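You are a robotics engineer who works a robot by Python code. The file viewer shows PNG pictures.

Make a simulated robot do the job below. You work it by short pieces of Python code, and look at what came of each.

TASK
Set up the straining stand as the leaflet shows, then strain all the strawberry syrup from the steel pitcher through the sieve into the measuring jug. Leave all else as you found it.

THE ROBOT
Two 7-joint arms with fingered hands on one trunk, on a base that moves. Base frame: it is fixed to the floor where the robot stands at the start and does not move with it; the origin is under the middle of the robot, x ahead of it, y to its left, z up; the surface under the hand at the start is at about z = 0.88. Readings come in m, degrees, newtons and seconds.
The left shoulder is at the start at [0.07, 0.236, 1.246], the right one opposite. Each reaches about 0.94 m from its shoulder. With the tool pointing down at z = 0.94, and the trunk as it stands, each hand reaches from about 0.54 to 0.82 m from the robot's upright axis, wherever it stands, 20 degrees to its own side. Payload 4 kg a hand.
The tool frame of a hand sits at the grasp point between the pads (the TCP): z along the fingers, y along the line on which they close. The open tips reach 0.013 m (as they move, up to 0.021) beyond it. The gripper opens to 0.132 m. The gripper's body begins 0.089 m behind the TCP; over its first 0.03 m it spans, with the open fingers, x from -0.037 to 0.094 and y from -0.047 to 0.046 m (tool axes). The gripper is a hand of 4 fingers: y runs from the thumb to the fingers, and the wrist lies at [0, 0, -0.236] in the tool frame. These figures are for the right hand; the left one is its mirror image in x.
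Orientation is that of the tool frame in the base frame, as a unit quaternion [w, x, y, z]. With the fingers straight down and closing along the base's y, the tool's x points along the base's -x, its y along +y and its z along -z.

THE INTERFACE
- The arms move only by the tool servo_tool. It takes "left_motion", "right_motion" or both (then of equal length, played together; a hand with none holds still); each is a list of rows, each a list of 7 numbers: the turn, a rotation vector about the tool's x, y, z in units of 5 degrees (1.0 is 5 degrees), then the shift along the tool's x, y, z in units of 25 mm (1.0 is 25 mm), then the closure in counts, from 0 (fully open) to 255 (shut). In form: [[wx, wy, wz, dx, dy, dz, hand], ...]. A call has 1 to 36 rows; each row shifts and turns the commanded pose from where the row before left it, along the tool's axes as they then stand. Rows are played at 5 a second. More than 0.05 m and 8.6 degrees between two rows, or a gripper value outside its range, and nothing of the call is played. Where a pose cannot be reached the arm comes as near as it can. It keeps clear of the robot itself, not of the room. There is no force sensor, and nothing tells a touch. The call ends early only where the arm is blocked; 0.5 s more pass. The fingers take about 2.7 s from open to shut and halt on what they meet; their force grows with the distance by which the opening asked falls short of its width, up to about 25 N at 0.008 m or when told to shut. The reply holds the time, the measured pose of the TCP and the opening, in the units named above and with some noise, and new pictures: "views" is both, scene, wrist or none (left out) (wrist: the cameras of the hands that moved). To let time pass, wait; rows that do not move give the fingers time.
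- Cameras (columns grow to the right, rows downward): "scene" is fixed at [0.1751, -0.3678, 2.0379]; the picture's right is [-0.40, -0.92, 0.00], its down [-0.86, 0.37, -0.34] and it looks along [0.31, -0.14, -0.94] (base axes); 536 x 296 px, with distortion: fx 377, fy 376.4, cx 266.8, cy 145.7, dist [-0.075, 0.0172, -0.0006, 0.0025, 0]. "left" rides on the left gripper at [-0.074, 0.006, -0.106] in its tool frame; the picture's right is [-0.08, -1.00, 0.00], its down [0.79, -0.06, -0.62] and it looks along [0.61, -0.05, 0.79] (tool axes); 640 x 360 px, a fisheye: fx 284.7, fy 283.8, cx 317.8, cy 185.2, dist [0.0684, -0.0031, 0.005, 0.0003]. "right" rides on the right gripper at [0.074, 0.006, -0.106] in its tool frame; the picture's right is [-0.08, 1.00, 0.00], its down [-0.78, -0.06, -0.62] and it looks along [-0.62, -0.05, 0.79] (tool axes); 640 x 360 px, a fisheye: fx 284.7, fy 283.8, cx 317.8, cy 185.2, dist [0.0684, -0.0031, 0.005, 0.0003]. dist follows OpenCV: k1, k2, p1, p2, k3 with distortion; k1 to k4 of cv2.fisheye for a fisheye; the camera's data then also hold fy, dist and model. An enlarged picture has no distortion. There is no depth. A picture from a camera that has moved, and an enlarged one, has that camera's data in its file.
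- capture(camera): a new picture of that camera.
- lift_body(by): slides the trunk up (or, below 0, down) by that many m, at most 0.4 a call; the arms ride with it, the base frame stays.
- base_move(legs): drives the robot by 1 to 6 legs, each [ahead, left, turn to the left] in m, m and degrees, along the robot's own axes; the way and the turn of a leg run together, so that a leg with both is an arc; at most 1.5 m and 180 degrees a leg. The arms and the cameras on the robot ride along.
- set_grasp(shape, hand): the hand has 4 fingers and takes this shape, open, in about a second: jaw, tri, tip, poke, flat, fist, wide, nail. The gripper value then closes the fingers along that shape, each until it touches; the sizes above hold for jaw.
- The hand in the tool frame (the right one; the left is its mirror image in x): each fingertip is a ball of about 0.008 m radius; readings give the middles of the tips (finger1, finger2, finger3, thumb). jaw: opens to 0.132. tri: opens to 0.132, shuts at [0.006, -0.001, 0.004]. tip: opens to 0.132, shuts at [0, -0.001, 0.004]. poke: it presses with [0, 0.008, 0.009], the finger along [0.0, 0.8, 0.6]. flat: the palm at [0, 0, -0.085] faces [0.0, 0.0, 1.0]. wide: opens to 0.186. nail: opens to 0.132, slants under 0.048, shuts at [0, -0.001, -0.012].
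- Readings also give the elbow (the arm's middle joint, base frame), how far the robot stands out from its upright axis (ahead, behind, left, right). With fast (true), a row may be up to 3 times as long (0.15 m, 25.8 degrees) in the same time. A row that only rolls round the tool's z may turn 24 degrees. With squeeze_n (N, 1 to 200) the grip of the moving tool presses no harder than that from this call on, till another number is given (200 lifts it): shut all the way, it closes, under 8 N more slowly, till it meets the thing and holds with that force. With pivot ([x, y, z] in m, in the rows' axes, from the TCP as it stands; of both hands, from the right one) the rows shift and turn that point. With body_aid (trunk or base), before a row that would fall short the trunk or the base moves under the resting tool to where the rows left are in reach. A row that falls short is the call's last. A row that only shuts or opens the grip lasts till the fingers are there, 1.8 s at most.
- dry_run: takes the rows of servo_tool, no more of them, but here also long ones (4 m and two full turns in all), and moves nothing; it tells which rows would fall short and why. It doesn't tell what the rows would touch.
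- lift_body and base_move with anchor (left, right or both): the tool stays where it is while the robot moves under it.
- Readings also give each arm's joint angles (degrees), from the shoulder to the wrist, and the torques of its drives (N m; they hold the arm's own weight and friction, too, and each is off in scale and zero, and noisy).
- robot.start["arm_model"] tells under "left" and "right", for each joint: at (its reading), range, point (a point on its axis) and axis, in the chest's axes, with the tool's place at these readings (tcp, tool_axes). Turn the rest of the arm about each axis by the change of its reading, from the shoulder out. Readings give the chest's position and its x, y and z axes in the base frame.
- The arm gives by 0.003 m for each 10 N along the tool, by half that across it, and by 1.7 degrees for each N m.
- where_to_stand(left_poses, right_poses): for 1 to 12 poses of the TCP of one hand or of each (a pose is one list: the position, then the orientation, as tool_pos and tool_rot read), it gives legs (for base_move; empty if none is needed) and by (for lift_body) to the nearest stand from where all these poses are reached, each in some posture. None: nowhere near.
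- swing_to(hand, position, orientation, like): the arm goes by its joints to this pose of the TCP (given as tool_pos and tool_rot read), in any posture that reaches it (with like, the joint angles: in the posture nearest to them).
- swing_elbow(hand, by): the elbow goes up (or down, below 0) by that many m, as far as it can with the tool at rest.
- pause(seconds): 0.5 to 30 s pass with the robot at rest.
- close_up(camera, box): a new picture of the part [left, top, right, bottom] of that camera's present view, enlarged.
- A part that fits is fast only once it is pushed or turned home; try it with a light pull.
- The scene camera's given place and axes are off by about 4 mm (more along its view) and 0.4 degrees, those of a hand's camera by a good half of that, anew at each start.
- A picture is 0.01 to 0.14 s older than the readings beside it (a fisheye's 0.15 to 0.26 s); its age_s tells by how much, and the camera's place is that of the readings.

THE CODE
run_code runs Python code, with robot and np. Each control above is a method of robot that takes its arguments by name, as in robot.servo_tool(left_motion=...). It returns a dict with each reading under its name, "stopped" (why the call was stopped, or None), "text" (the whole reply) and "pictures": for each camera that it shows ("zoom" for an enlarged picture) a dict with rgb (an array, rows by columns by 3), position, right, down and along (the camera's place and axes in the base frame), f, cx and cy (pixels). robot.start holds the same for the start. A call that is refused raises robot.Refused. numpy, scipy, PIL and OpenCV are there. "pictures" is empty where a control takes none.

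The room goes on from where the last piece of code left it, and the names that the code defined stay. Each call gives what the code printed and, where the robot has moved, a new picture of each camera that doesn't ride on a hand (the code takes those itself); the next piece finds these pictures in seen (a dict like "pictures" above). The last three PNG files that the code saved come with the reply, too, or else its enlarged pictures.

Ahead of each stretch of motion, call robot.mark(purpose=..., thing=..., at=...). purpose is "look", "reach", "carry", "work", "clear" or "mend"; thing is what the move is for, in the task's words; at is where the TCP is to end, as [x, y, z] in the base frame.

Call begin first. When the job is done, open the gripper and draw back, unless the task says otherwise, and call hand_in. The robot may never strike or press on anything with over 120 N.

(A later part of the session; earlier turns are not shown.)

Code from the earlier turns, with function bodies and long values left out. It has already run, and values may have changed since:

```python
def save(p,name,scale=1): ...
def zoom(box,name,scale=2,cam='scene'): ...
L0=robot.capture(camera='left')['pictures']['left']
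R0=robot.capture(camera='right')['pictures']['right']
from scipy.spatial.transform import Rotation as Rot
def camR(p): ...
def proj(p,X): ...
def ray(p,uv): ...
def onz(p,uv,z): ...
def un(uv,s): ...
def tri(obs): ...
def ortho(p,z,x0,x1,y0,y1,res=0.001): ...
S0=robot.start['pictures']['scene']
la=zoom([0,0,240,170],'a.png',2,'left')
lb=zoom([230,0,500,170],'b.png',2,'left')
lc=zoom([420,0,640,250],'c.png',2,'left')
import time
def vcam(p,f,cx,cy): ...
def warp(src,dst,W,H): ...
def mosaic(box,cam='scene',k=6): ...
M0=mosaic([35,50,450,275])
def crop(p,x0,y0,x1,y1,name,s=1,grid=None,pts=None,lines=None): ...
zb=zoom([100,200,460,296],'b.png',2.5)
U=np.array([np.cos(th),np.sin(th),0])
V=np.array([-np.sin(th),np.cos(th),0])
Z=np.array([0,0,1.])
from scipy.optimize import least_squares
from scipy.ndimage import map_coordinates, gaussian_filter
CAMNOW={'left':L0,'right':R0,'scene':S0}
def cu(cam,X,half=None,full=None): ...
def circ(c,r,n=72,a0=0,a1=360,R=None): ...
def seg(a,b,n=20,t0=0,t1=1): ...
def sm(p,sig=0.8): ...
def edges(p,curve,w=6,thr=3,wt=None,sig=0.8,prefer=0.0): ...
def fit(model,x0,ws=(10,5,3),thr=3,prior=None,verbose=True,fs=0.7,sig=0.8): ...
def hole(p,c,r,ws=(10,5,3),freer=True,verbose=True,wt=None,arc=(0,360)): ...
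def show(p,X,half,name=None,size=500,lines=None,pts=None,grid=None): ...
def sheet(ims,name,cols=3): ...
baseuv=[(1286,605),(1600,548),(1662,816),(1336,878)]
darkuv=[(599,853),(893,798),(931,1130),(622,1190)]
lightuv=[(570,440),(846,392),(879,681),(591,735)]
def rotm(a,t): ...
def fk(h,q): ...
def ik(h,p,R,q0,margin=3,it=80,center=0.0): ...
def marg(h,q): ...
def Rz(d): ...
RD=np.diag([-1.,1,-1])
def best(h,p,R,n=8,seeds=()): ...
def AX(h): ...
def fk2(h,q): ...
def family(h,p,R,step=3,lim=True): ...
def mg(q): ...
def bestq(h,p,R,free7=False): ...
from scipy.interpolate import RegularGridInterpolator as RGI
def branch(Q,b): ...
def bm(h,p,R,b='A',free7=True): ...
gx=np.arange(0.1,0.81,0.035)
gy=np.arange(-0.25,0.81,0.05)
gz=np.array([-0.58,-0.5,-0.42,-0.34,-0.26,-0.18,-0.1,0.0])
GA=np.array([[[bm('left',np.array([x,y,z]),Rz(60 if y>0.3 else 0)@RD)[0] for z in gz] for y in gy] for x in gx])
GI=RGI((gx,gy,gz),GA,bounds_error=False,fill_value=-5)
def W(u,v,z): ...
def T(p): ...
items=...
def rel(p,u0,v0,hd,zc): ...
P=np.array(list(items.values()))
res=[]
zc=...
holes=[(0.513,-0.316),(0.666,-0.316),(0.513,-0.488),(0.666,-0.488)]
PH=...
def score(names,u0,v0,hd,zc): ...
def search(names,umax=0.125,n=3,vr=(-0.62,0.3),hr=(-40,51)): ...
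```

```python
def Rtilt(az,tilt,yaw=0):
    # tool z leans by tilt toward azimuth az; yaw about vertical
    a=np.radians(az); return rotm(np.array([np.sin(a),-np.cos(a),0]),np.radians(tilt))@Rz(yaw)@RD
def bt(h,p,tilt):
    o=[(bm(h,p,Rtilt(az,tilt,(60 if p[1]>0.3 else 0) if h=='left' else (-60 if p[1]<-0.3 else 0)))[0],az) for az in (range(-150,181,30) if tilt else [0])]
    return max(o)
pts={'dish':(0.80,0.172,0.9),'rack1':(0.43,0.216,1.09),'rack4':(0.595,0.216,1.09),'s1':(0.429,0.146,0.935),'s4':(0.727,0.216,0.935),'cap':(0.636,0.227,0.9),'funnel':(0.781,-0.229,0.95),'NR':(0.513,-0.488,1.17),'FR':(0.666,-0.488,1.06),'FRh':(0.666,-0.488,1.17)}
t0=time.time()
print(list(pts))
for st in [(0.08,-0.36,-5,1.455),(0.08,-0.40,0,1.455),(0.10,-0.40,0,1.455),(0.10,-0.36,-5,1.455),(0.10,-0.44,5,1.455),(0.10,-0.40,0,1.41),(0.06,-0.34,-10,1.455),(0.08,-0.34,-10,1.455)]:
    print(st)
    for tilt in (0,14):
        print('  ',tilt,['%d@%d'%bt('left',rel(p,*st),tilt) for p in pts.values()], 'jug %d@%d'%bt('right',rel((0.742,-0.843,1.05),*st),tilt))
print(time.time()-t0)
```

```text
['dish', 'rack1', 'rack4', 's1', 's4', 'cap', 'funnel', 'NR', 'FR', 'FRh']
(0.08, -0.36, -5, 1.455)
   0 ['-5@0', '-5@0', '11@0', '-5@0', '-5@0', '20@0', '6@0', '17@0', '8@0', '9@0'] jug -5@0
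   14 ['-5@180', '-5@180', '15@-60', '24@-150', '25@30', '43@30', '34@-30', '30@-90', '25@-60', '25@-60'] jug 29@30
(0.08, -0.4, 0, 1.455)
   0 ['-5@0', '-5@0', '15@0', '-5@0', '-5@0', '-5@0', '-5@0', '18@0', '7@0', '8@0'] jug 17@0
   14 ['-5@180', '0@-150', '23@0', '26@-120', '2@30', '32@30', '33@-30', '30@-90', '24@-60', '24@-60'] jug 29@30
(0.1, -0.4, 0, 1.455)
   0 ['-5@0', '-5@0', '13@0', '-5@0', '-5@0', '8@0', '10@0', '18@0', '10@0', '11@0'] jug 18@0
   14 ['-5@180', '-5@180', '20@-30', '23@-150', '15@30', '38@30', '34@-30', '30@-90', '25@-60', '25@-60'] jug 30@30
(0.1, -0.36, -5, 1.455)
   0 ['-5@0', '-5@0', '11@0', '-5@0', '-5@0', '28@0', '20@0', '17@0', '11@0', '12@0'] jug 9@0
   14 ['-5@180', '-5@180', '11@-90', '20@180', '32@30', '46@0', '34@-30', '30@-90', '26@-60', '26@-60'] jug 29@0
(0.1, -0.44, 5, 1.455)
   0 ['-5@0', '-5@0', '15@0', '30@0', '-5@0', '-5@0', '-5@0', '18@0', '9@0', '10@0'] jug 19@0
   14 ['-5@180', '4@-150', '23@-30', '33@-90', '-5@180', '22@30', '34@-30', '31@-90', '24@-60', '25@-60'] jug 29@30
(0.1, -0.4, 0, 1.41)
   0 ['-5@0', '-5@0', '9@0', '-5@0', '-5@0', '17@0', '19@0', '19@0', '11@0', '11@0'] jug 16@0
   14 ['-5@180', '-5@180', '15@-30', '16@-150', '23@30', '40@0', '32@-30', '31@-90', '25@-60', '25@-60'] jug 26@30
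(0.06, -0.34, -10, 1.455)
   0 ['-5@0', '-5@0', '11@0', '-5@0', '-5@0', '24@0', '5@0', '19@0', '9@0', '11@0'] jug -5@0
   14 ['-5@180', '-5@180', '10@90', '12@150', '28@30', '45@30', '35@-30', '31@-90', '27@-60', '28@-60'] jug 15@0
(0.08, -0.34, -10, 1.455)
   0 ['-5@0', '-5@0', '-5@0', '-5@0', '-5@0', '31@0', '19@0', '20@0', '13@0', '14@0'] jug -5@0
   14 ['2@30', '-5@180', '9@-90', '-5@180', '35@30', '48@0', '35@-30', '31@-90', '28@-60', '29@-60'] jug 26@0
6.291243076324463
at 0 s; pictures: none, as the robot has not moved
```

```python
t0=time.time()
gx2=np.arange(0.2,0.84,0.04); gy2=np.arange(-0.3,0.76,0.05); gz2=np.array([-0.58,-0.48,-0.38,-0.28,-0.18])
def bt2(p,tilt):
    a0=np.degrees(np.arctan2(p[1]-0.2355,p[0]-0.0675))
    return max(bm('left',p,Rtilt(a0+d,tilt,60 if p[1]>0.3 else 0))[0] for d in (0,-45,-90,-135,180))
GB=np.array([[[bt2(np.array([x,y,z]),12) if 0.25<np.hypot(x-0.0675,y-0.2355)<0.78 else -5 for z in gz2] for y in gy2] for x in gx2])
print(time.time()-t0)
GI0=GI; GI=RGI((gx2,gy2,gz2),GB,bounds_error=False,fill_value=-5)
for names in (['dish'],['long'],['jug','long'],['long','dark'],['short'],['long','dark','short','light','caps'],['short','light','caps']): search(names,umax=0.105,n=4,vr=(-0.6,0),hr=(-30,21))
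```

```text
34.73606896400452
['dish']
   38.9 [  0.08  -0.22 -30.     1.46] [39. 36. 35.]
   38.8 [  0.08  -0.2  -30.     1.46] [40. 37. 35.]
   38.7 [  0.08  -0.18 -30.     1.46] [40. 37. 35.]
   38.7 [  0.06  -0.2  -30.     1.46] [36. 36. 35.]
['long']
   18.7 [ 0.08 -0.5  10.    1.46] [22. 17. 20. 29. 27. 30. 28. 29. 29. 22. 22.]
   18.7 [ 0.1  -0.5  15.    1.46] [25. 20. 20. 28. 27. 30. 29. 26. 27. 17. 18.]
   17.8 [ 0.08 -0.48 10.    1.46] [21. 16. 23. 29. 28. 30. 29. 28. 28. 19. 20.]
   17.8 [ 0.06 -0.48 10.    1.46] [24. 19. 20. 29. 28. 30. 29. 27. 28. 16. 17.]
['jug', 'long']
   18.7 [ 0.08 -0.5  10.    1.46] [31. 27. 30. 22. 17. 20. 29. 27. 30. 28. 29. 29. 22. 22.]
   18.7 [ 0.1  -0.5  15.    1.46] [30. 25. 30. 25. 20. 20. 28. 27. 30. 29. 26. 27. 17. 18.]
   17.8 [ 0.08 -0.48 10.    1.46] [30. 26. 30. 21. 16. 23. 29. 28. 30. 29. 28. 28. 19. 20.]
   17.8 [ 0.06 -0.48 10.    1.46] [30. 26. 30. 24. 19. 20. 29. 28. 30. 29. 27. 28. 16. 17.]
['long', 'dark']
   17.3 [ 0.1  -0.52 10.    1.46] [21. 16. 19. 27. 26. 30. 28. 30. 30. 26. 27. 42. 28. 18. 28.]
   16.5 [ 0.1  -0.54 10.    1.46] [23. 18. 15. 27. 25. 30. 28. 30. 30. 28. 29. 42. 27. 17. 28.]
   15.7 [ 0.08 -0.54  5.    1.46] [20. 15. 14. 27. 25. 30. 28. 29. 28. 30. 29. 43. 26. 19. 27.]
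   15.3 [ 0.1  -0.5  10.    1.46] [19. 13. 22. 28. 27. 30. 29. 29. 29. 24. 24. 42. 29. 19. 29.]
['short']
   16.5 [ 0.1  -0.36  0.    1.46] [15. 38. 18. 27. 27. 29. 28. 23. 23. 18. 18.]
   15.7 [ 0.1  -0.34  0.    1.46] [17. 38. 22. 28. 28. 29. 28. 21. 21. 14. 15.]
   15.5 [ 0.1  -0.38  0.    1.46] [15. 38. 14. 26. 26. 28. 28. 26. 26. 21. 21.]
   15.1 [ 0.1  -0.38  5.    1.4 ] [18. 33. 15. 28. 28. 28. 28. 22. 22. 14. 14.]
['long', 'dark', 'short', 'light', 'caps']
   4.2 [ 0.08 -0.36  5.    1.46] [11.  5. 23. 29. 29. 29. 29. 18. 18.  6.  6. 40. 29. 15. 27. 35. 35.  4. 29. 29. 29. 29. 18. 18.  6.  7. 38. 29. 43. 28. 31. 29. 28. 18.  7.]
   3.8 [ 0.1  -0.38 10.    1.4 ] [ 8.  3. 19. 29. 29. 29. 29. 16. 16.  5.  6. 34. 30. 18. 26. 28. 32.  4. 29. 29. 29. 28. 17. 17.  6.  6. 34. 30. 37. 31. 31. 30. 28. 17.  5.]
   1.8 [ 0.08 -0.38  5.    1.46] [11.  6. 23. 29. 28. 30. 29. 20. 21. 10. 11. 40. 29. 16. 29. 35. 35.  1. 28. 28. 29. 29. 21. 21. 11. 11. 38. 29. 43. 24. 28. 28. 28. 21. 11.]
   1.6 [ 0.04 -0.34  0.    1.46] [ 8.  3. 23. 30. 29. 29. 29. 19. 20.  4.  5. 40. 29.  5. 28. 34. 34.  1. 29. 29. 28. 28. 20. 20.  5.  6. 37. 29. 43. 26. 27. 29. 27. 20.  6.]
['short', 'light', 'caps']
   16.5 [ 0.1  -0.36  0.    1.46] [15. 38. 18. 27. 27. 29. 28. 23. 23. 18. 18. 39. 28. 45. 37. 38. 27. 28. 24. 18.]
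   15.7 [ 0.1  -0.34  0.    1.46] [17. 38. 22. 28. 28. 29. 28. 21. 21. 14. 15. 39. 29. 44. 39. 39. 28. 28. 21. 15.]
   15.5 [ 0.1  -0.38  0.    1.46] [15. 38. 14. 26. 26. 28. 28. 26. 26. 21. 21. 40. 28. 45. 35. 37. 26. 27. 26. 21.]
   15.0 [ 0.06 -0.32 -5.    1.46] [14. 38. 19. 28. 28. 28. 28. 23. 23. 14. 14. 39. 28. 45. 39. 38. 28. 28. 23. 14.]
at 0 s; pictures: none, as the robot has not moved
```

```python
CAL={c:np.zeros(6) for c in ('scene','left','right')}
def corr(p,cam=None,extra=None):
    cam=cam or p['cam']; p['cam']=cam
    if 'nomR' not in p: p['nomR']=camR(p); p['nomp']=np.array(p['position'],float)
    d=CAL[cam]+(extra if extra is not None else 0)
    R=(p['nomR'].T@Rot.from_rotvec(d[3:]).as_matrix()).T
    p['position']=p['nomp']+p['nomR'].T@d[:3]; p['right'],p['down'],p['along']=R
    return p
def cap(cam):
    p=corr(robot.capture(camera=cam)['pictures'][cam],cam); CAMNOW[cam]=p; return p
_cu=cu
def cu(cam,X,half=None): return corr(_cu(cam,X,half),cam)
for p,c in ((L0,'left'),(R0,'right'),(S0,'scene'),(M0,'scene'),(la,'left'),(lb,'left'),(lc,'left')): corr(p,c)
OBS=[]; VIEWS=[]; FE={}
def newview(p,stand=0):
    VIEWS.append(dict(cam=p['cam'],R=p['nomR'],p=p['nomp'],stand=stand)); return len(VIEWS)-1
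def addobs(vid,name,p,X,w=1.0):
    d=camR(p)@(np.asarray(X)-p['position']); OBS.append((vid,name,d/np.linalg.norm(d),w))
ims=[]
vS=newview(M0); vL=newview(L0); vR=newview(R0)
RAD={}
for pre,uvs,r,z in (('b',baseuv,0.0056,0.902),('d',darkuv,0.007,0.9),('l',lightuv,0.007,0.9)):
    for n,uv in zip(('FL','FR','NR','NL'),uvs):
        c,rr=hole(M0,onz(M0,uv,z),r,(5,3,2),verbose=False); FE[pre+n]=c; RAD[pre+n]=rr; print(pre+n,T(c),round(2*rr,4))
        addobs(vS,pre+n,M0,c); ims.append(show(M0,c,24,size=240,lines=[circ(c,rr)]))
for n,uv,r,z in (('bC',(1471,710),0.056,0.902),('dC',(762,990),0.05,0.9),('lC',(722,560),0.062,0.9)):
    c,rr=hole(M0,onz(M0,uv,z),r,(6,3,2)); FE[n]=c; RAD[n]=rr; print(n,T(c),2*rr); ims.append(show(M0,c,140,size=240,lines=[circ(c,rr)]))
sheet(ims,'a.png',4)
ims=[]; tmp=[]
for cam,names in (('left',['bFL','bFR','bNR','bNL','dFR','dNR','dNL']),('right',['bFR','bNR'])):
    for n in names:
        p=cu(cam,FE[n],40); tmp.append((cam,n,p)); ims.append(show(p,FE[n],90,size=400,lines=[circ(FE[n],RAD[n])])); print(cam,n,p['f'],p['rgb'].shape)
sheet(ims,'b.png',3)
```

```text
bFL [ 0.6632 -0.3153  0.902 ] 0.0103
bFR [ 0.6623 -0.4864  0.902 ] 0.0103
bNR [ 0.5116 -0.4861  0.902 ] 0.0102
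bNL [ 0.5122 -0.3148  0.902 ] 0.0103
dFL [0.5997 0.0542 0.9   ] 0.0118
dFR [ 0.5991 -0.0973  0.9   ] 0.0118
dNR [ 0.4276 -0.0968  0.9   ] 0.0117
dNL [0.428  0.0548 0.9   ] 0.0118
lFL [0.8353 0.0533 0.9   ] 0.0117
lFR [ 0.8351 -0.098   0.9   ] 0.0117
lNR [ 0.6638 -0.0975  0.9   ] 0.0118
lNL [0.6641 0.0539 0.9   ] 0.0118
  fit n=57/60 med=0.13 in=0.98 [ 0.4894 -0.5158  0.0562]
bC [ 0.5873 -0.4007  0.902 ] 0.11239603229032459
  fit n=55/60 med=0.16 in=1.00 [ 0.4974 -0.1293  0.0505]
dC [ 0.5135 -0.0213  0.9   ] 0.10091833388624792
  fit n=43/60 med=0.57 in=0.74 [ 0.7254 -0.1809  0.0624]
lC [ 0.7473 -0.0235  0.9   ] 0.1248121510392554
left bFL 405.9 (640, 640, 3)
left bFR 813.0 (640, 640, 3)
left bNR 917.1 (640, 640, 3)
left bNL 1199.7 (640, 640, 3)
left dFR 1487.5 (640, 640, 3)
left dNR 2076.1 (640, 640, 3)
left dNL 2141.3 (640, 640, 3)
right bFR 2049.3 (640, 640, 3)
right bNR 1930.6 (640, 640, 3)
at 0 s; pictures: a.png, b.png
```

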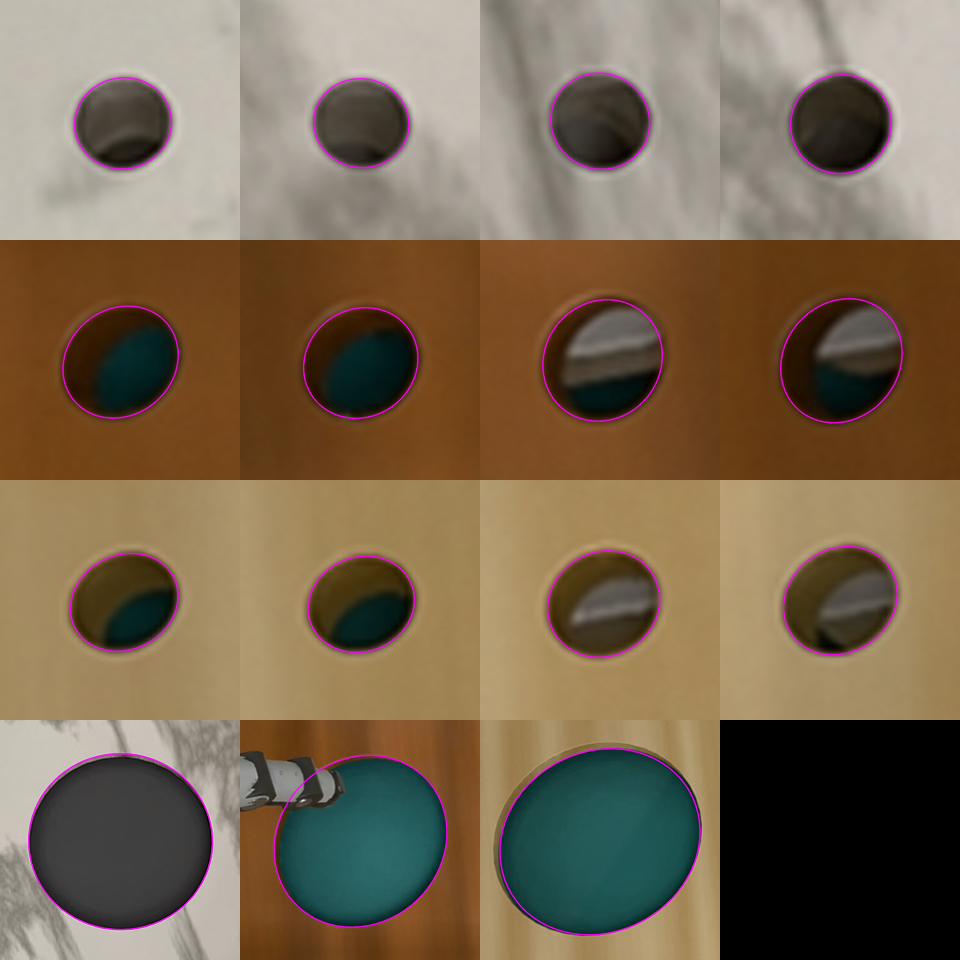

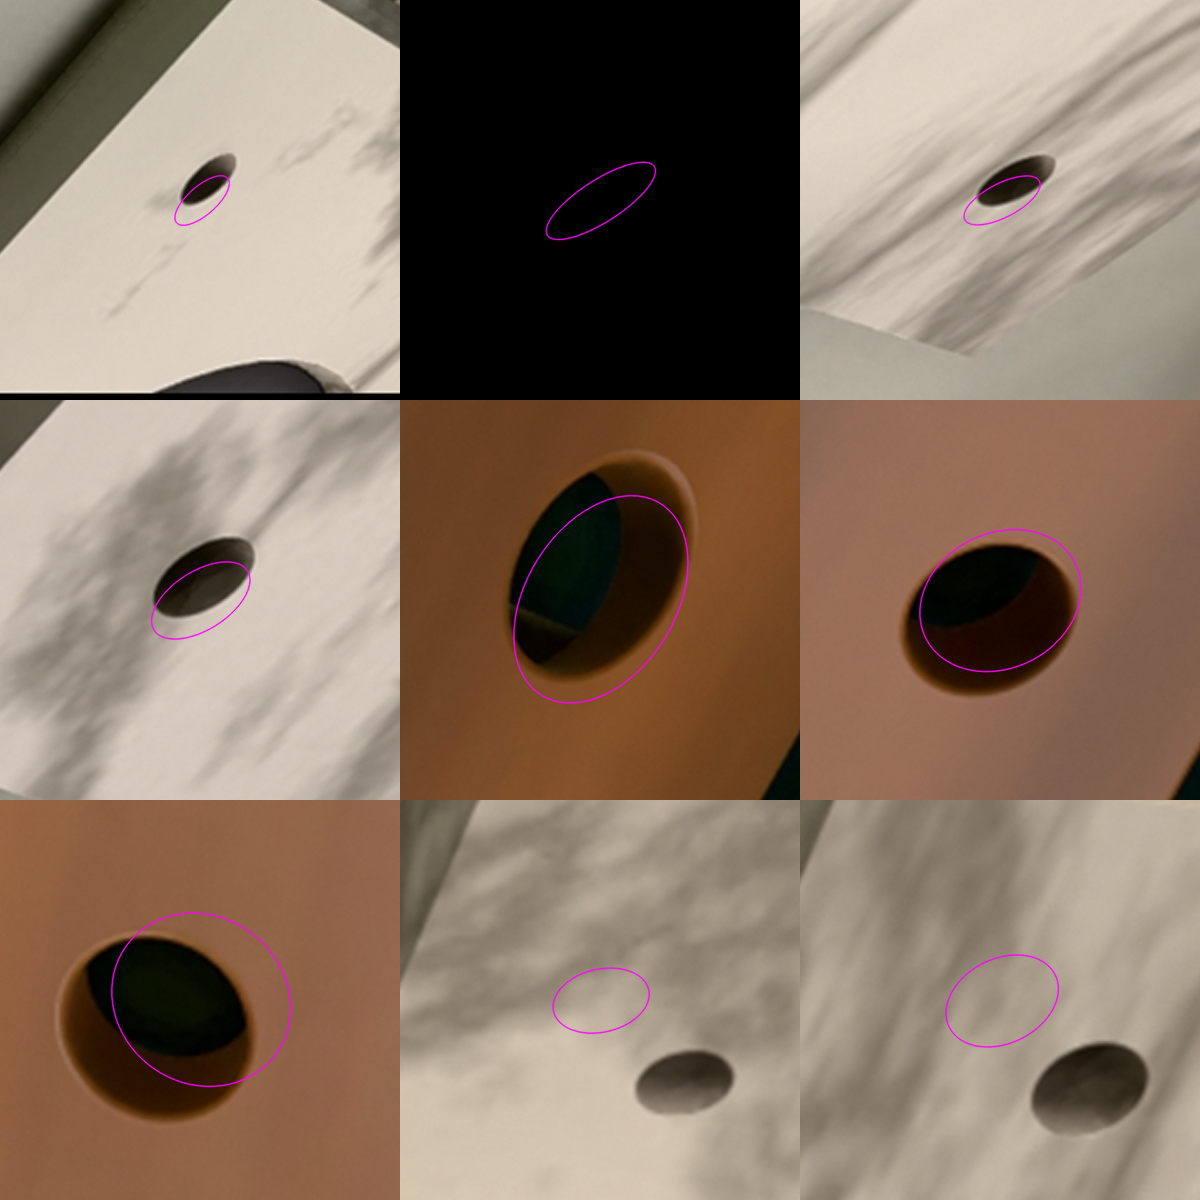

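```python
def findhole(p,c,r,rad=0.012,R=None):
    """dark hole near c: coarse ring search, then edge fit. returns centre, radius, quality"""
    g=sm(p,1.2).mean(-1); H,Wd=g.shape
    ci=proj(p,circ(c,r*0.8,24,R=R)); co=proj(p,circ(c,r*1.25,24,R=R)); rp=np.linalg.norm(co-co.mean(0),axis=1).mean()/1.25
    n=min(rad/r*rp,320); st=max(1,rp/10); o=np.arange(-n,n+1,st); DX,DY=np.meshgrid(o,o)
    f=lambda q: map_coordinates(g,[q[:,1][:,None,None]+DY,q[:,0][:,None,None]+DX],order=1,mode='nearest')
    a,b=f(co),f(ci); d=(a-b)/(a+b+20); s=d.mean(0)-0.7*d.std(0); k=np.unravel_index(s.argmax(),s.shape)
    uv=proj(p,c)[0]+[DX[k],DY[k]]; c2=onz(p,uv,c[2])
    w=max(3,rp*0.2)
    x=fit(lambda x:[(p,circ([x[0],x[1],c[2]],x[2],60,R=R))],[c2[0],c2[1],r],(w,max(2,w/2),2),verbose=False,thr=2)
    return np.array([x[0],x[1],c[2]]),x[2],s.max()
ims=[]
for cam,n,p in tmp:
    if cam=='left' and n=='bFR': p=lc
    c,rr,qq=findhole(p,FE[n],RAD[n]); print(cam,n,(c-FE[n]).round(4),round(2*rr,4),round(qq,2)); addobs(vL if cam=='left' else vR,n,p,c)
    ims.append(show(p,c,60 if p is not lc else 20,size=240,lines=[circ(c,rr)]))
for n in ('dFL','lNL','lNR'):
    c,rr,qq=findhole(lc,FE[n],RAD[n]); print(n,(c-FE[n]).round(4),round(2*rr,4),round(qq,2)); addobs(vL,n,lc,c,0.5); ims.append(show(lc,c,30,size=240,lines=[circ(c,rr)]))
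sheet(ims,'a.png',4)
GROUP={'b':['bFL','bFR','bNR','bNL'],'d':['dFL','dFR','dNR','dNL'],'l':['lFL','lFR','lNR','lNL']}
STAND={}
def BA(sv=(0.0003,0.001),verbose=True,sd=(0.002,0.003)):
    names=sorted({o[1] for o in OBS}); ni={n:i for i,n in enumerate(names)}; nv=len(VIEWS); cams=['scene','left','right']
    stands=sorted({v['stand'] for v in VIEWS if v['stand']>0}); si={s:i for i,s in enumerate(stands)}
    x0=np.r_[np.concatenate([CAL[c] for c in cams]),np.zeros(6*nv),np.concatenate([FE[n] for n in names]),np.zeros(3*len(stands))]
    vi=np.array([o[0] for o in OBS]); fi=np.array([ni[o[1]] for o in OBS]); D=np.array([o[2] for o in OBS]); w=np.array([o[3] for o in OBS])
    ci=np.array([cams.index(v['cam']) for v in VIEWS]); VR=np.array([v['R'] for v in VIEWS]); VP=np.array([v['p'] for v in VIEWS])
    e1=np.cross(D,[0,1,0.]); e1/=np.linalg.norm(e1,axis=1)[:,None]; e2=np.cross(D,e1)
    sig=np.where(ci[vi]==0,0.00012,0.0004)/w
    pc=np.array([[0.003,0.003,0.006,0.005,0.005,0.005],[0.0015,0.0015,0.003,0.003,0.003,0.003],[0.0015,0.0015,0.003,0.003,0.003,0.003]])
    pv=np.where((ci==0)[:,None],1e-6,np.array([sv[0]]*3+[sv[1]]*3))
    def unpack(x): return x[:18].reshape(3,6),x[18:18+6*nv].reshape(nv,6),x[18+6*nv:18+6*nv+3*len(names)].reshape(-1,3),x[18+6*nv+3*len(names):].reshape(-1,3)
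    def res(x,parts=False):
        C,Vv,F,S=unpack(x); d=C[ci]+Vv
        Rw=np.transpose(VR,(0,2,1))@Rot.from_rotvec(d[:,3:]).as_matrix(); pw=VP+np.einsum('nji,nj->ni',VR,d[:,:3])
        for k,v in enumerate(VIEWS):
            if v['stand']>0 and v['cam']!='scene':
                s=S[si[v['stand']]]; Rr=Rz(np.degrees(s[2])); c0=np.array([0.5,-0.4,0]); pw[k]=Rr@(pw[k]-c0)+c0+[s[0],s[1],0]; Rw[k]=Rr@Rw[k]
        c=np.einsum('nji,nj->ni',Rw[vi],F[fi]-pw[vi]); dist=np.linalg.norm(c,axis=1); c/=dist[:,None]
        r=np.stack([np.sum(c*e1,1),np.sum(c*e2,1)],1)
        if parts: return r*dist[:,None]
        rr=r/sig[:,None]; rr=rr/np.sqrt(np.sqrt(1+(rr/3)**2))
        ex=[]
        for g,ns in GROUP.items():
            if all(n in ni for n in ns):
                Pq=F[[ni[n] for n in ns]]; ex+=list((Pq[:,2]-Pq[:,2].mean())/0.0001); ex+=list((Pq[0]+Pq[2]-Pq[1]-Pq[3])[:2]/0.0001); ex.append((np.linalg.norm(Pq[0]-Pq[2])-np.linalg.norm(Pq[1]-Pq[3]))/0.0001)
                ex.append((np.linalg.norm(Pq[0]-Pq[2])-np.linalg.norm(F[ni['bFL']]-F[ni['bNR']]))/0.0001)
        ex+=list((F[:,2]-np.array([FE[n][2] for n in names]))/0.05)
        return np.r_[rr.ravel(),(C/pc).ravel(),(Vv/pv).ravel(),ex,(S/[sd[0],sd[0],sd[1]]).ravel()]
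    s=least_squares(res,x0,x_scale=1e-3,method='lm'); C,Vv,F,S=unpack(s.x)
    cov=np.linalg.pinv(s.jac.T@s.jac); sdv=np.sqrt(np.diag(cov))
    for i,c in enumerate(cams): CAL[c]=C[i].copy()
    for n in names: FE[n]=F[ni[n]].copy()
    for k,v in enumerate(VIEWS): v['d']=Vv[k].copy()
    for s_ in stands: STAND[s_]=S[si[s_]].copy()
    if verbose:
        print('cost',round(2*s.cost,1),'nobs',2*len(OBS))
        for i,c in enumerate(cams): print(c,(C[i]*1000).round(2),'+-',(sdv[6*i:6*i+6]*1000).round(2))
        r=res(s.x,True); print('res mm rms',(np.sqrt((r**2).mean())*1000).round(3),'worst',[(OBS[k][0],OBS[k][1],round(float(np.linalg.norm(r[k])*1000),2)) for k in np.argsort(-np.linalg.norm(r,axis=1))[:4]])
        print('view rms',(np.sqrt((Vv[ci>0]**2).mean(0))*1000).round(2),'stands',{k:(v*1000).round(2) for k,v in STAND.items()})
        for n in ('bFL','bNR','dNL','lNL'): print(n,T(FE[n]),(sdv[18+6*nv+3*ni[n]:][:3]*1000).round(2))
        print('pattern',np.linalg.norm(FE['bFL']-FE['bFR']).round(4),np.linalg.norm(FE['bFL']-FE['bNL']).round(4))
BA()
```

```text
left bFL [0.0041 0.0028 0.    ] 0.0102 0.41
left bFR [0.0052 0.0024 0.    ] 0.0096 0.22
left bNR [0.004  0.0013 0.    ] 0.0102 0.48
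left bNL [0.0029 0.0017 0.    ] 0.0104 0.57
left dFR [0.0017 0.0009 0.    ] 0.0123 0.56
left dNR [-0.0017  0.0005  0.    ] 0.0125 0.68
left dNL [-0.0023  0.003   0.    ] 0.0126 0.59
right bFR [0.0141 0.0107 0.    ] 0.0105 0.28
right bNR [0.0108 0.0102 0.    ] 0.0105 0.35
dFL [0.0012 0.0039 0.    ] 0.0117 0.42
lNL [0.0026 0.0041 0.    ] 0.0119 0.37
lNR [0.0029 0.0016 0.    ] 0.0117 0.35
cost 11.0 nobs 48
scene [-2.83  0.44  1.48  3.75 -3.58 -4.96] +- [1.8  2.13 3.21 1.73 1.43 1.98]
left [ 0.08  0.47 -1.49  0.33  1.51  1.62] +- [1.38 1.38 1.79 1.62 1.71 1.88]
right [-0.59 -0.36  1.62  1.54 -1.87  0.68] +- [1.4  1.35 1.91 2.5  2.63 2.5 ]
res mm rms 0.055 worst [(1, 'dFL', 0.19), (0, 'dFR', 0.14), (0, 'bFR', 0.13), (0, 'bFL', 0.1)]
view rms [0.02 0.02 0.02 0.12 0.19 0.14] stands {}
bFL [ 0.6663 -0.3092  0.9073] [1.6  1.28 1.84]
bNR [ 0.5163 -0.4798  0.9073] [1.48 1.45 1.84]
dNL [0.4294 0.0564 0.9092] [1.49 1.53 1.8 ]
lNL [0.664  0.0574 0.9087] [1.73 1.51 1.87]
pattern 0.1703 0.1504
at 0 s; pictures: a.png
```

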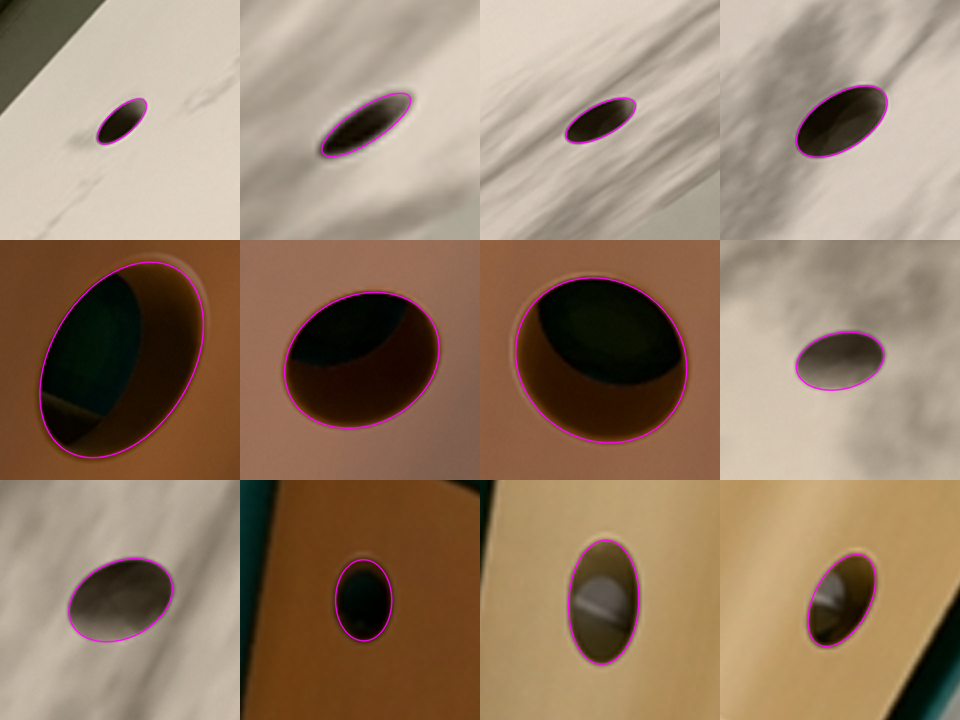

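```python
def recal(*ps):
    for p in ps: corr(p)
recal(L0,R0,S0,M0,la,lb,lc)
def basis(a):
    a=np.asarray(a,float)/np.linalg.norm(a); x=np.cross([0,1,0],a); x/=np.linalg.norm(x); return np.stack([x,np.cross(a,x),a],1)
def sil(p,c,r,h0,h1,a=Z,n=20,r1=None):
    """two outline lines of a cylinder (axis through c along a, from h0 to h1)"""
    a=np.asarray(a,float)/np.linalg.norm(a); d=p['position']-c; d=d-a*(d@a); D=np.linalg.norm(d); e=d/D; f=np.cross(a,e)
    k=min(r/D,0.99); out=[]
    for s in (1,-1):
        o=k*e+s*np.sqrt(1-k*k)*f; out.append(seg(c+r*o+a*h0,c+(r if r1 is None else r1)*o+a*h1,n))
    return out
def arc(p,c,r,near=True,a=Z,span=70,n=24):
    a=np.asarray(a,float)/np.linalg.norm(a); d=p['position']-c; d=d-a*(d@a); e=d/np.linalg.norm(d)*(1 if near else -1); f=np.cross(a,e)
    t=np.radians(np.linspace(-span,span,n))[:,None]; return c+r*(np.cos(t)*e+np.sin(t)*f)
def postlines(p,c,rb,hb,rp,hp,a=Z):
    a=np.asarray(a,float)/np.linalg.norm(a)
    return sil(p,c,rb,0,hb,a)+sil(p,c,rp,hb,hb+hp,a)+[arc(p,c,rb,True,a,85),circ(c+a*hb,rb,R=basis(a)),circ(c+a*(hb+hp),rp,R=basis(a))]
X,e=tri([(M0,(63,1223)),(la,un((386,1239),2))]); print('post1 top',T(X),e); P1=X
X,e=tri([(M0,(373,1215)),(L0,(173,106))]); print('short1 top',T(X),e); S1=X
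print('rack',[ (T(x),e) for x,e in (tri([(M0,(252,1320)),(la,un((838,1077),2))]),tri([(M0,(320,1307)),(la,un((912,1095),2))]),tri([(M0,(342,1308)),(la,un((932,1085),2))]))])
print('table corner',tri([(lc,un((970,1262),2)),(S0,(450,214))]))
pa=cu('left',P1-0.03*Z,45); pb=cu('left',P1-0.18*Z,45); pc_=cu('left',W(0.487,0.14,0.93),45)
for p in (pa,pb,pc_): print(p['f'])
sheet([crop(pa,0,0,640,640,None,1,50),crop(pb,0,0,640,640,None,1,50),crop(pc_,0,0,640,640,None,1,50),crop(M0,30,1100,500,1340,None,1.36,50)],'a.png',2)
```

```text
post1 top [0.4307 0.2191 1.0902] [0.0001, 0.0001]
short1 top [0.4304 0.1478 0.9696] [0.0008, 0.0008]
rack [(array([0.4033, 0.2352, 0.9052]), [0.0001, 0.0001]), (array([0.4033, 0.2035, 0.9034]), [0.0004, 0.0004]), (array([0.4032, 0.2014, 0.8864]), [0.0002, 0.0002])]
table corner (array([ 0.1351, -0.9641,  0.8813]), [0.0022, 0.0022])
834.3
1253.3
1492.2
at 0 s; pictures: a.png
```

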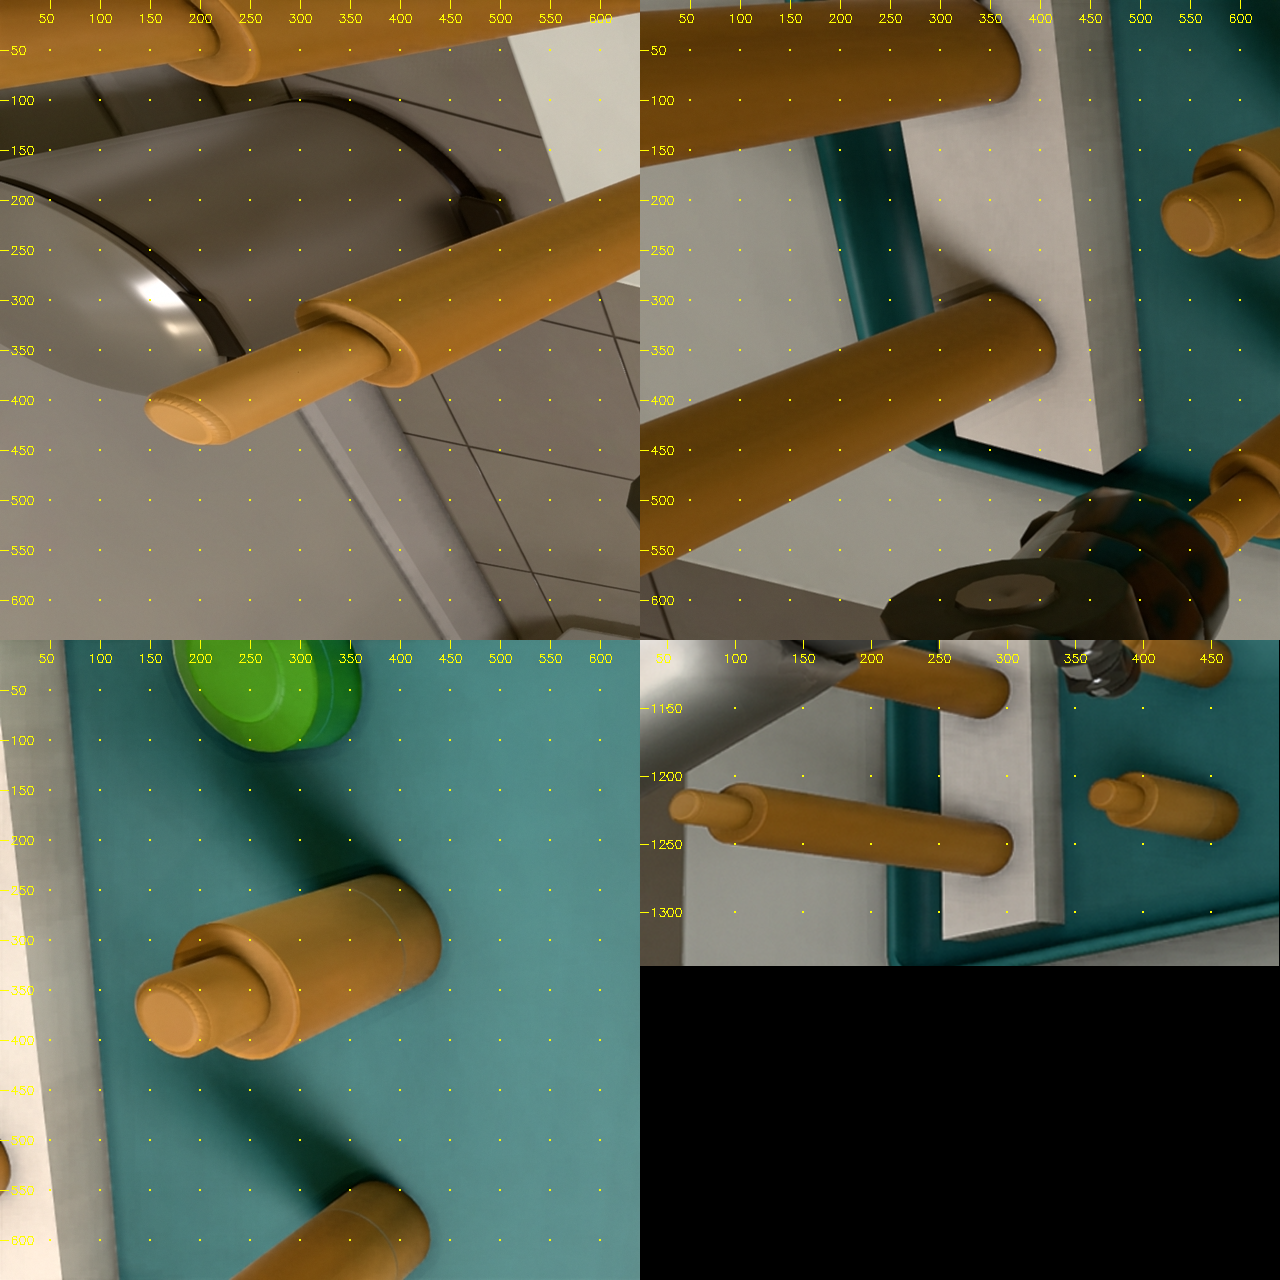

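```python
def mlong(x):
    c=np.array(x[:3]); rb,hb,rp,hp=x[3:7]; m=[]
    for p,h0,h1 in ((M0,0.01,hb-0.01),(pa,0.1,hb-0.005),(pb,0.008,0.07)): m+=[(p,s) for s in sil(p,c,rb,h0,h1)]
    for p in (M0,pb): m.append((p,arc(p,c,rb)))
    for p in (M0,pa):
        m+=[(p,s) for s in sil(p,c,rp,hb+0.012,hb+hp-0.003,n=10)]; m.append((p,arc(p,c+(hb+hp-0.0004)*Z,rp-0.0004,False))); m.append((p,arc(p,c+hb*Z,rb-0.0002,True)))
    return m
x=fit(mlong,[P1[0],P1[1],0.904,0.009,0.16,0.005,0.026],(8,5,3,2),thr=1.5); LP=x.copy(); print(T(x[:3]))
ims=[crop(p,0,0,640,640,None,1,None,lines=postlines(p,x[:3],*x[3:])) for p in (pa,pb)]
def mshort(x):
    c=np.array(x[:3]); rb,hb,rp,hp=x[3:7]; m=[]
    for p in (M0,pc_):
        m+=[(p,s) for s in sil(p,c,rb,0.005,hb-0.005)]; m.append((p,arc(p,c,rb)))
        if p is pc_: m+=[(p,arc(p,c+(hb+hp-0.0004)*Z,rp-0.0004,False)),(p,arc(p,c+hb*Z,rb-0.0002,True))]+[(p,s) for s in sil(p,c,rp,hb+0.012,hb+hp-0.003,n=10)]
    return m
c0=onz(pc_,(385,300),0.886)
x=fit(mshort,[c0[0],c0[1],0.886,0.009,0.06,0.005,0.024],(14,8,5,3,2),thr=1.5); SP=x.copy(); print(T(x[:3]))
ims.append(crop(pc_,0,0,640,640,None,1,None,lines=postlines(pc_,x[:3],*x[3:])))
# dish
def mdish(x):
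    c=np.array([x[0],x[1],0.886]); r,h,ri=x[2:5]
    return [(M0,arc(M0,c,r,True,span=70,n=40)),(M0,arc(M0,c+h*Z,r,False,span=80,n=40)),(M0,circ(c+h*Z,ri))]
c0=onz(M0,(354,537),0.906); x=fit(mdish,[c0[0],c0[1],0.054,0.02,0.05],(4,3,2),thr=1); DISH=x.copy(); print(T(np.r_[x[:2],0]))
ims.append(crop(M0,230,410,490,670,None,2.46,None,lines=[m[1] for m in mdish(x)]))
sheet(ims,'a.png',2)
```

```text
fit n=285/304 med=0.25 in=0.95 [0.4676 0.1227 0.9055 0.009  0.1573 0.005  0.0288]
[0.4311 0.2187 0.9055]
  fit n=188/196 med=0.19 in=0.96 [0.5068 0.0427 0.8834 0.009  0.0669 0.005  0.0229]
[0.4864 0.1488 0.8834]
  fit n=152/152 med=0.23 in=1.00 [0.8236 0.0059 0.0555 0.0133 0.0505]
[0.8038 0.1798 0.    ]
at 0 s; pictures: a.png
```

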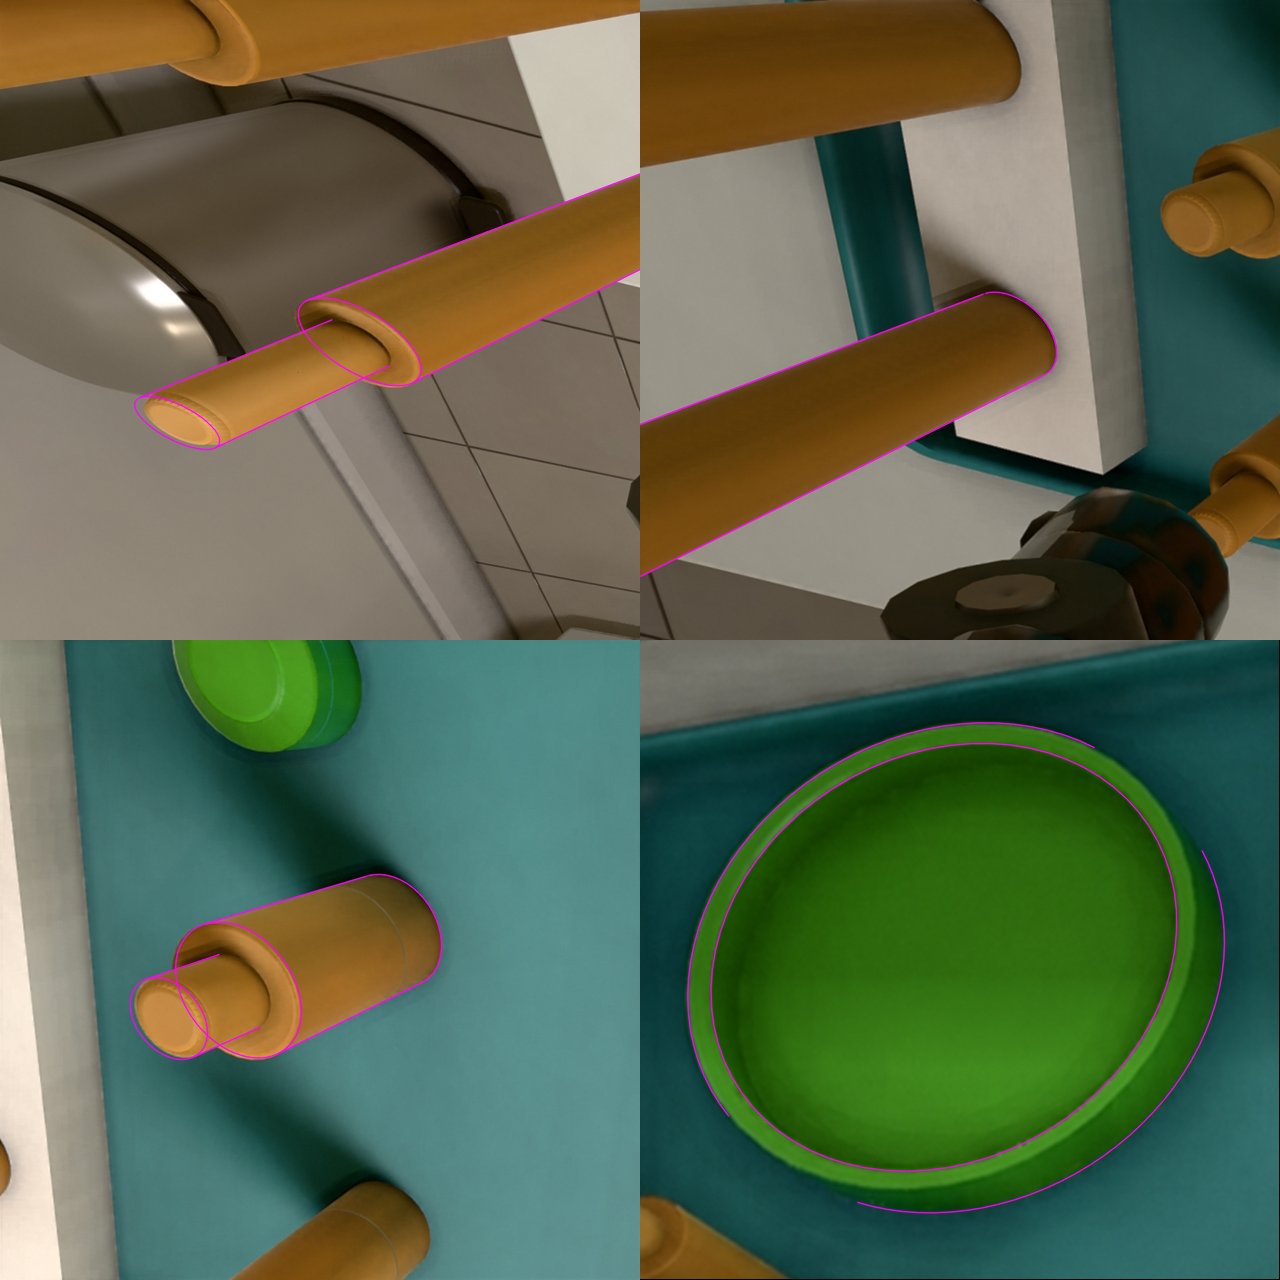

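```python
recal(*[corr(p,'scene') for p in (zb,)]); corr(zc,'left')
for uv in [(415,675),(275,733),(555,733)]:
    print('base',uv,[onz(zb,un(uv,2.5),z).round(3).tolist() for z in (0.2,0.3,0.4)])
for uv in [(295,162),(410,270),(725,265),(672,303)]:
    print('rear',uv,[onz(zc,un(uv,2),z).round(3).tolist() for z in (0.1,0.2,0.3)])
for uv in [(160,668),(120,675),(1010,500),(1050,488),(600,572),(600,560)]:
    print('leg',uv,[T(onz(zb,un(uv,2.5),z)).round(3).tolist() for z in (0.0,0.5,0.8,0.88)])
print('cabinet',T(onz(S0,(488,118),0)),T(onz(S0,(536,245),0)),'skirting',T(onz(S0,(450,124),0)))
z1=zoom([30,235,200,296],'a.png',2.5); z2=zoom([300,200,470,296],'b.png',2.5); z3=zoom([380,0,640,120],'c.png',1.5,'right')
```

```text
Traceback (most recent call last):
  File "code24", line 2, in <module>
    recal(*[corr(p,'scene') for p in (zb,)]); corr(zc,'left')
                                              ~~~~^^^^^^^^^^^
  File "code20", line 4, in corr
    cam=cam or p['cam']; p['cam']=cam
                         ~^^^^^^^
TypeError: 'float' object does not support item assignment
at 0 s; pictures: none, as the robot has not moved
```

```python
zq=corr(robot.close_up(camera='left',box=[180,140,440,360])['pictures']['zoom'],'left')
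for uv in [(415,675),(275,733),(555,733)]:
    print('base',uv,[onz(zb,un(uv,2.5),z).round(3).tolist() for z in (0.2,0.3,0.4)])
for uv in [(295,162),(410,270),(725,265),(672,303)]:
    print('rear',uv,[onz(zq,un(uv,2),z).round(3).tolist() for z in (0.1,0.2,0.3)])
for uv in [(160,668),(120,675),(1010,500),(1050,488),(600,572),(600,560)]:
    print('leg',uv,[T(onz(zb,un(uv,2.5),z)).round(3).tolist() for z in (0.0,0.5,0.8,0.88)])
print('cabinet',T(onz(S0,(488,118),0)),T(onz(S0,(530,245),0)),'skirting',T(onz(S0,(450,124),0)))
z1=zoom([30,235,200,296],'a.png',2.5); z2=zoom([300,200,470,296],'b.png',2.5); z3=zoom([380,0,640,120],'c.png',1.5,'right')
```

```text
base (415, 675) [[0.261, -0.113, 0.2], [0.256, -0.127, 0.3], [0.251, -0.141, 0.4]]
base (275, 733) [[0.266, 0.07, 0.2], [0.261, 0.046, 0.3], [0.256, 0.023, 0.4]]
base (555, 733) [[0.129, -0.25, 0.2], [0.132, -0.256, 0.3], [0.134, -0.262, 0.4]]
rear (295, 162) [[-0.147, 0.294, 0.1], [-0.083, 0.261, 0.2], [-0.02, 0.227, 0.3]]
rear (410, 270) [[-0.284, 0.179, 0.1], [-0.209, 0.156, 0.2], [-0.133, 0.133, 0.3]]
rear (725, 265) [[-0.249, -0.187, 0.1], [-0.176, -0.177, 0.2], [-0.104, -0.167, 0.3]]
rear (672, 303) [[-0.31, -0.129, 0.1], [-0.232, -0.125, 0.2], [-0.154, -0.12, 0.3]]
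leg (160, 668) [[0.358, 0.322, 0.0], [0.332, 0.165, 0.5], [0.316, 0.07, 0.8], [0.311, 0.045, 0.88]]
leg (120, 675) [[0.36, 0.378, 0.0], [0.333, 0.207, 0.5], [0.317, 0.104, 0.8], [0.312, 0.076, 0.88]]
leg (1010, 500) [[0.354, -0.91, 0.0], [0.328, -0.765, 0.5], [0.313, -0.678, 0.8], [0.309, -0.655, 0.88]]
leg (1050, 488) [[0.359, -0.972, 0.0], [0.332, -0.812, 0.5], [0.316, -0.716, 0.8], [0.312, -0.69, 0.88]]
leg (600, 572) [[0.368, -0.306, 0.0], [0.339, -0.309, 0.5], [0.322, -0.311, 0.8], [0.317, -0.312, 0.88]]
leg (600, 560) [[0.385, -0.309, 0.0], [0.351, -0.311, 0.5], [0.332, -0.313, 0.8], [0.326, -0.313, 0.88]]
cabinet [ 0.9017 -1.8005  0.    ] [ 0.1468 -1.7443  0.    ] skirting [ 0.9084 -1.5539  0.    ]
at 0 s; pictures: a.png, b.png, c.png
```

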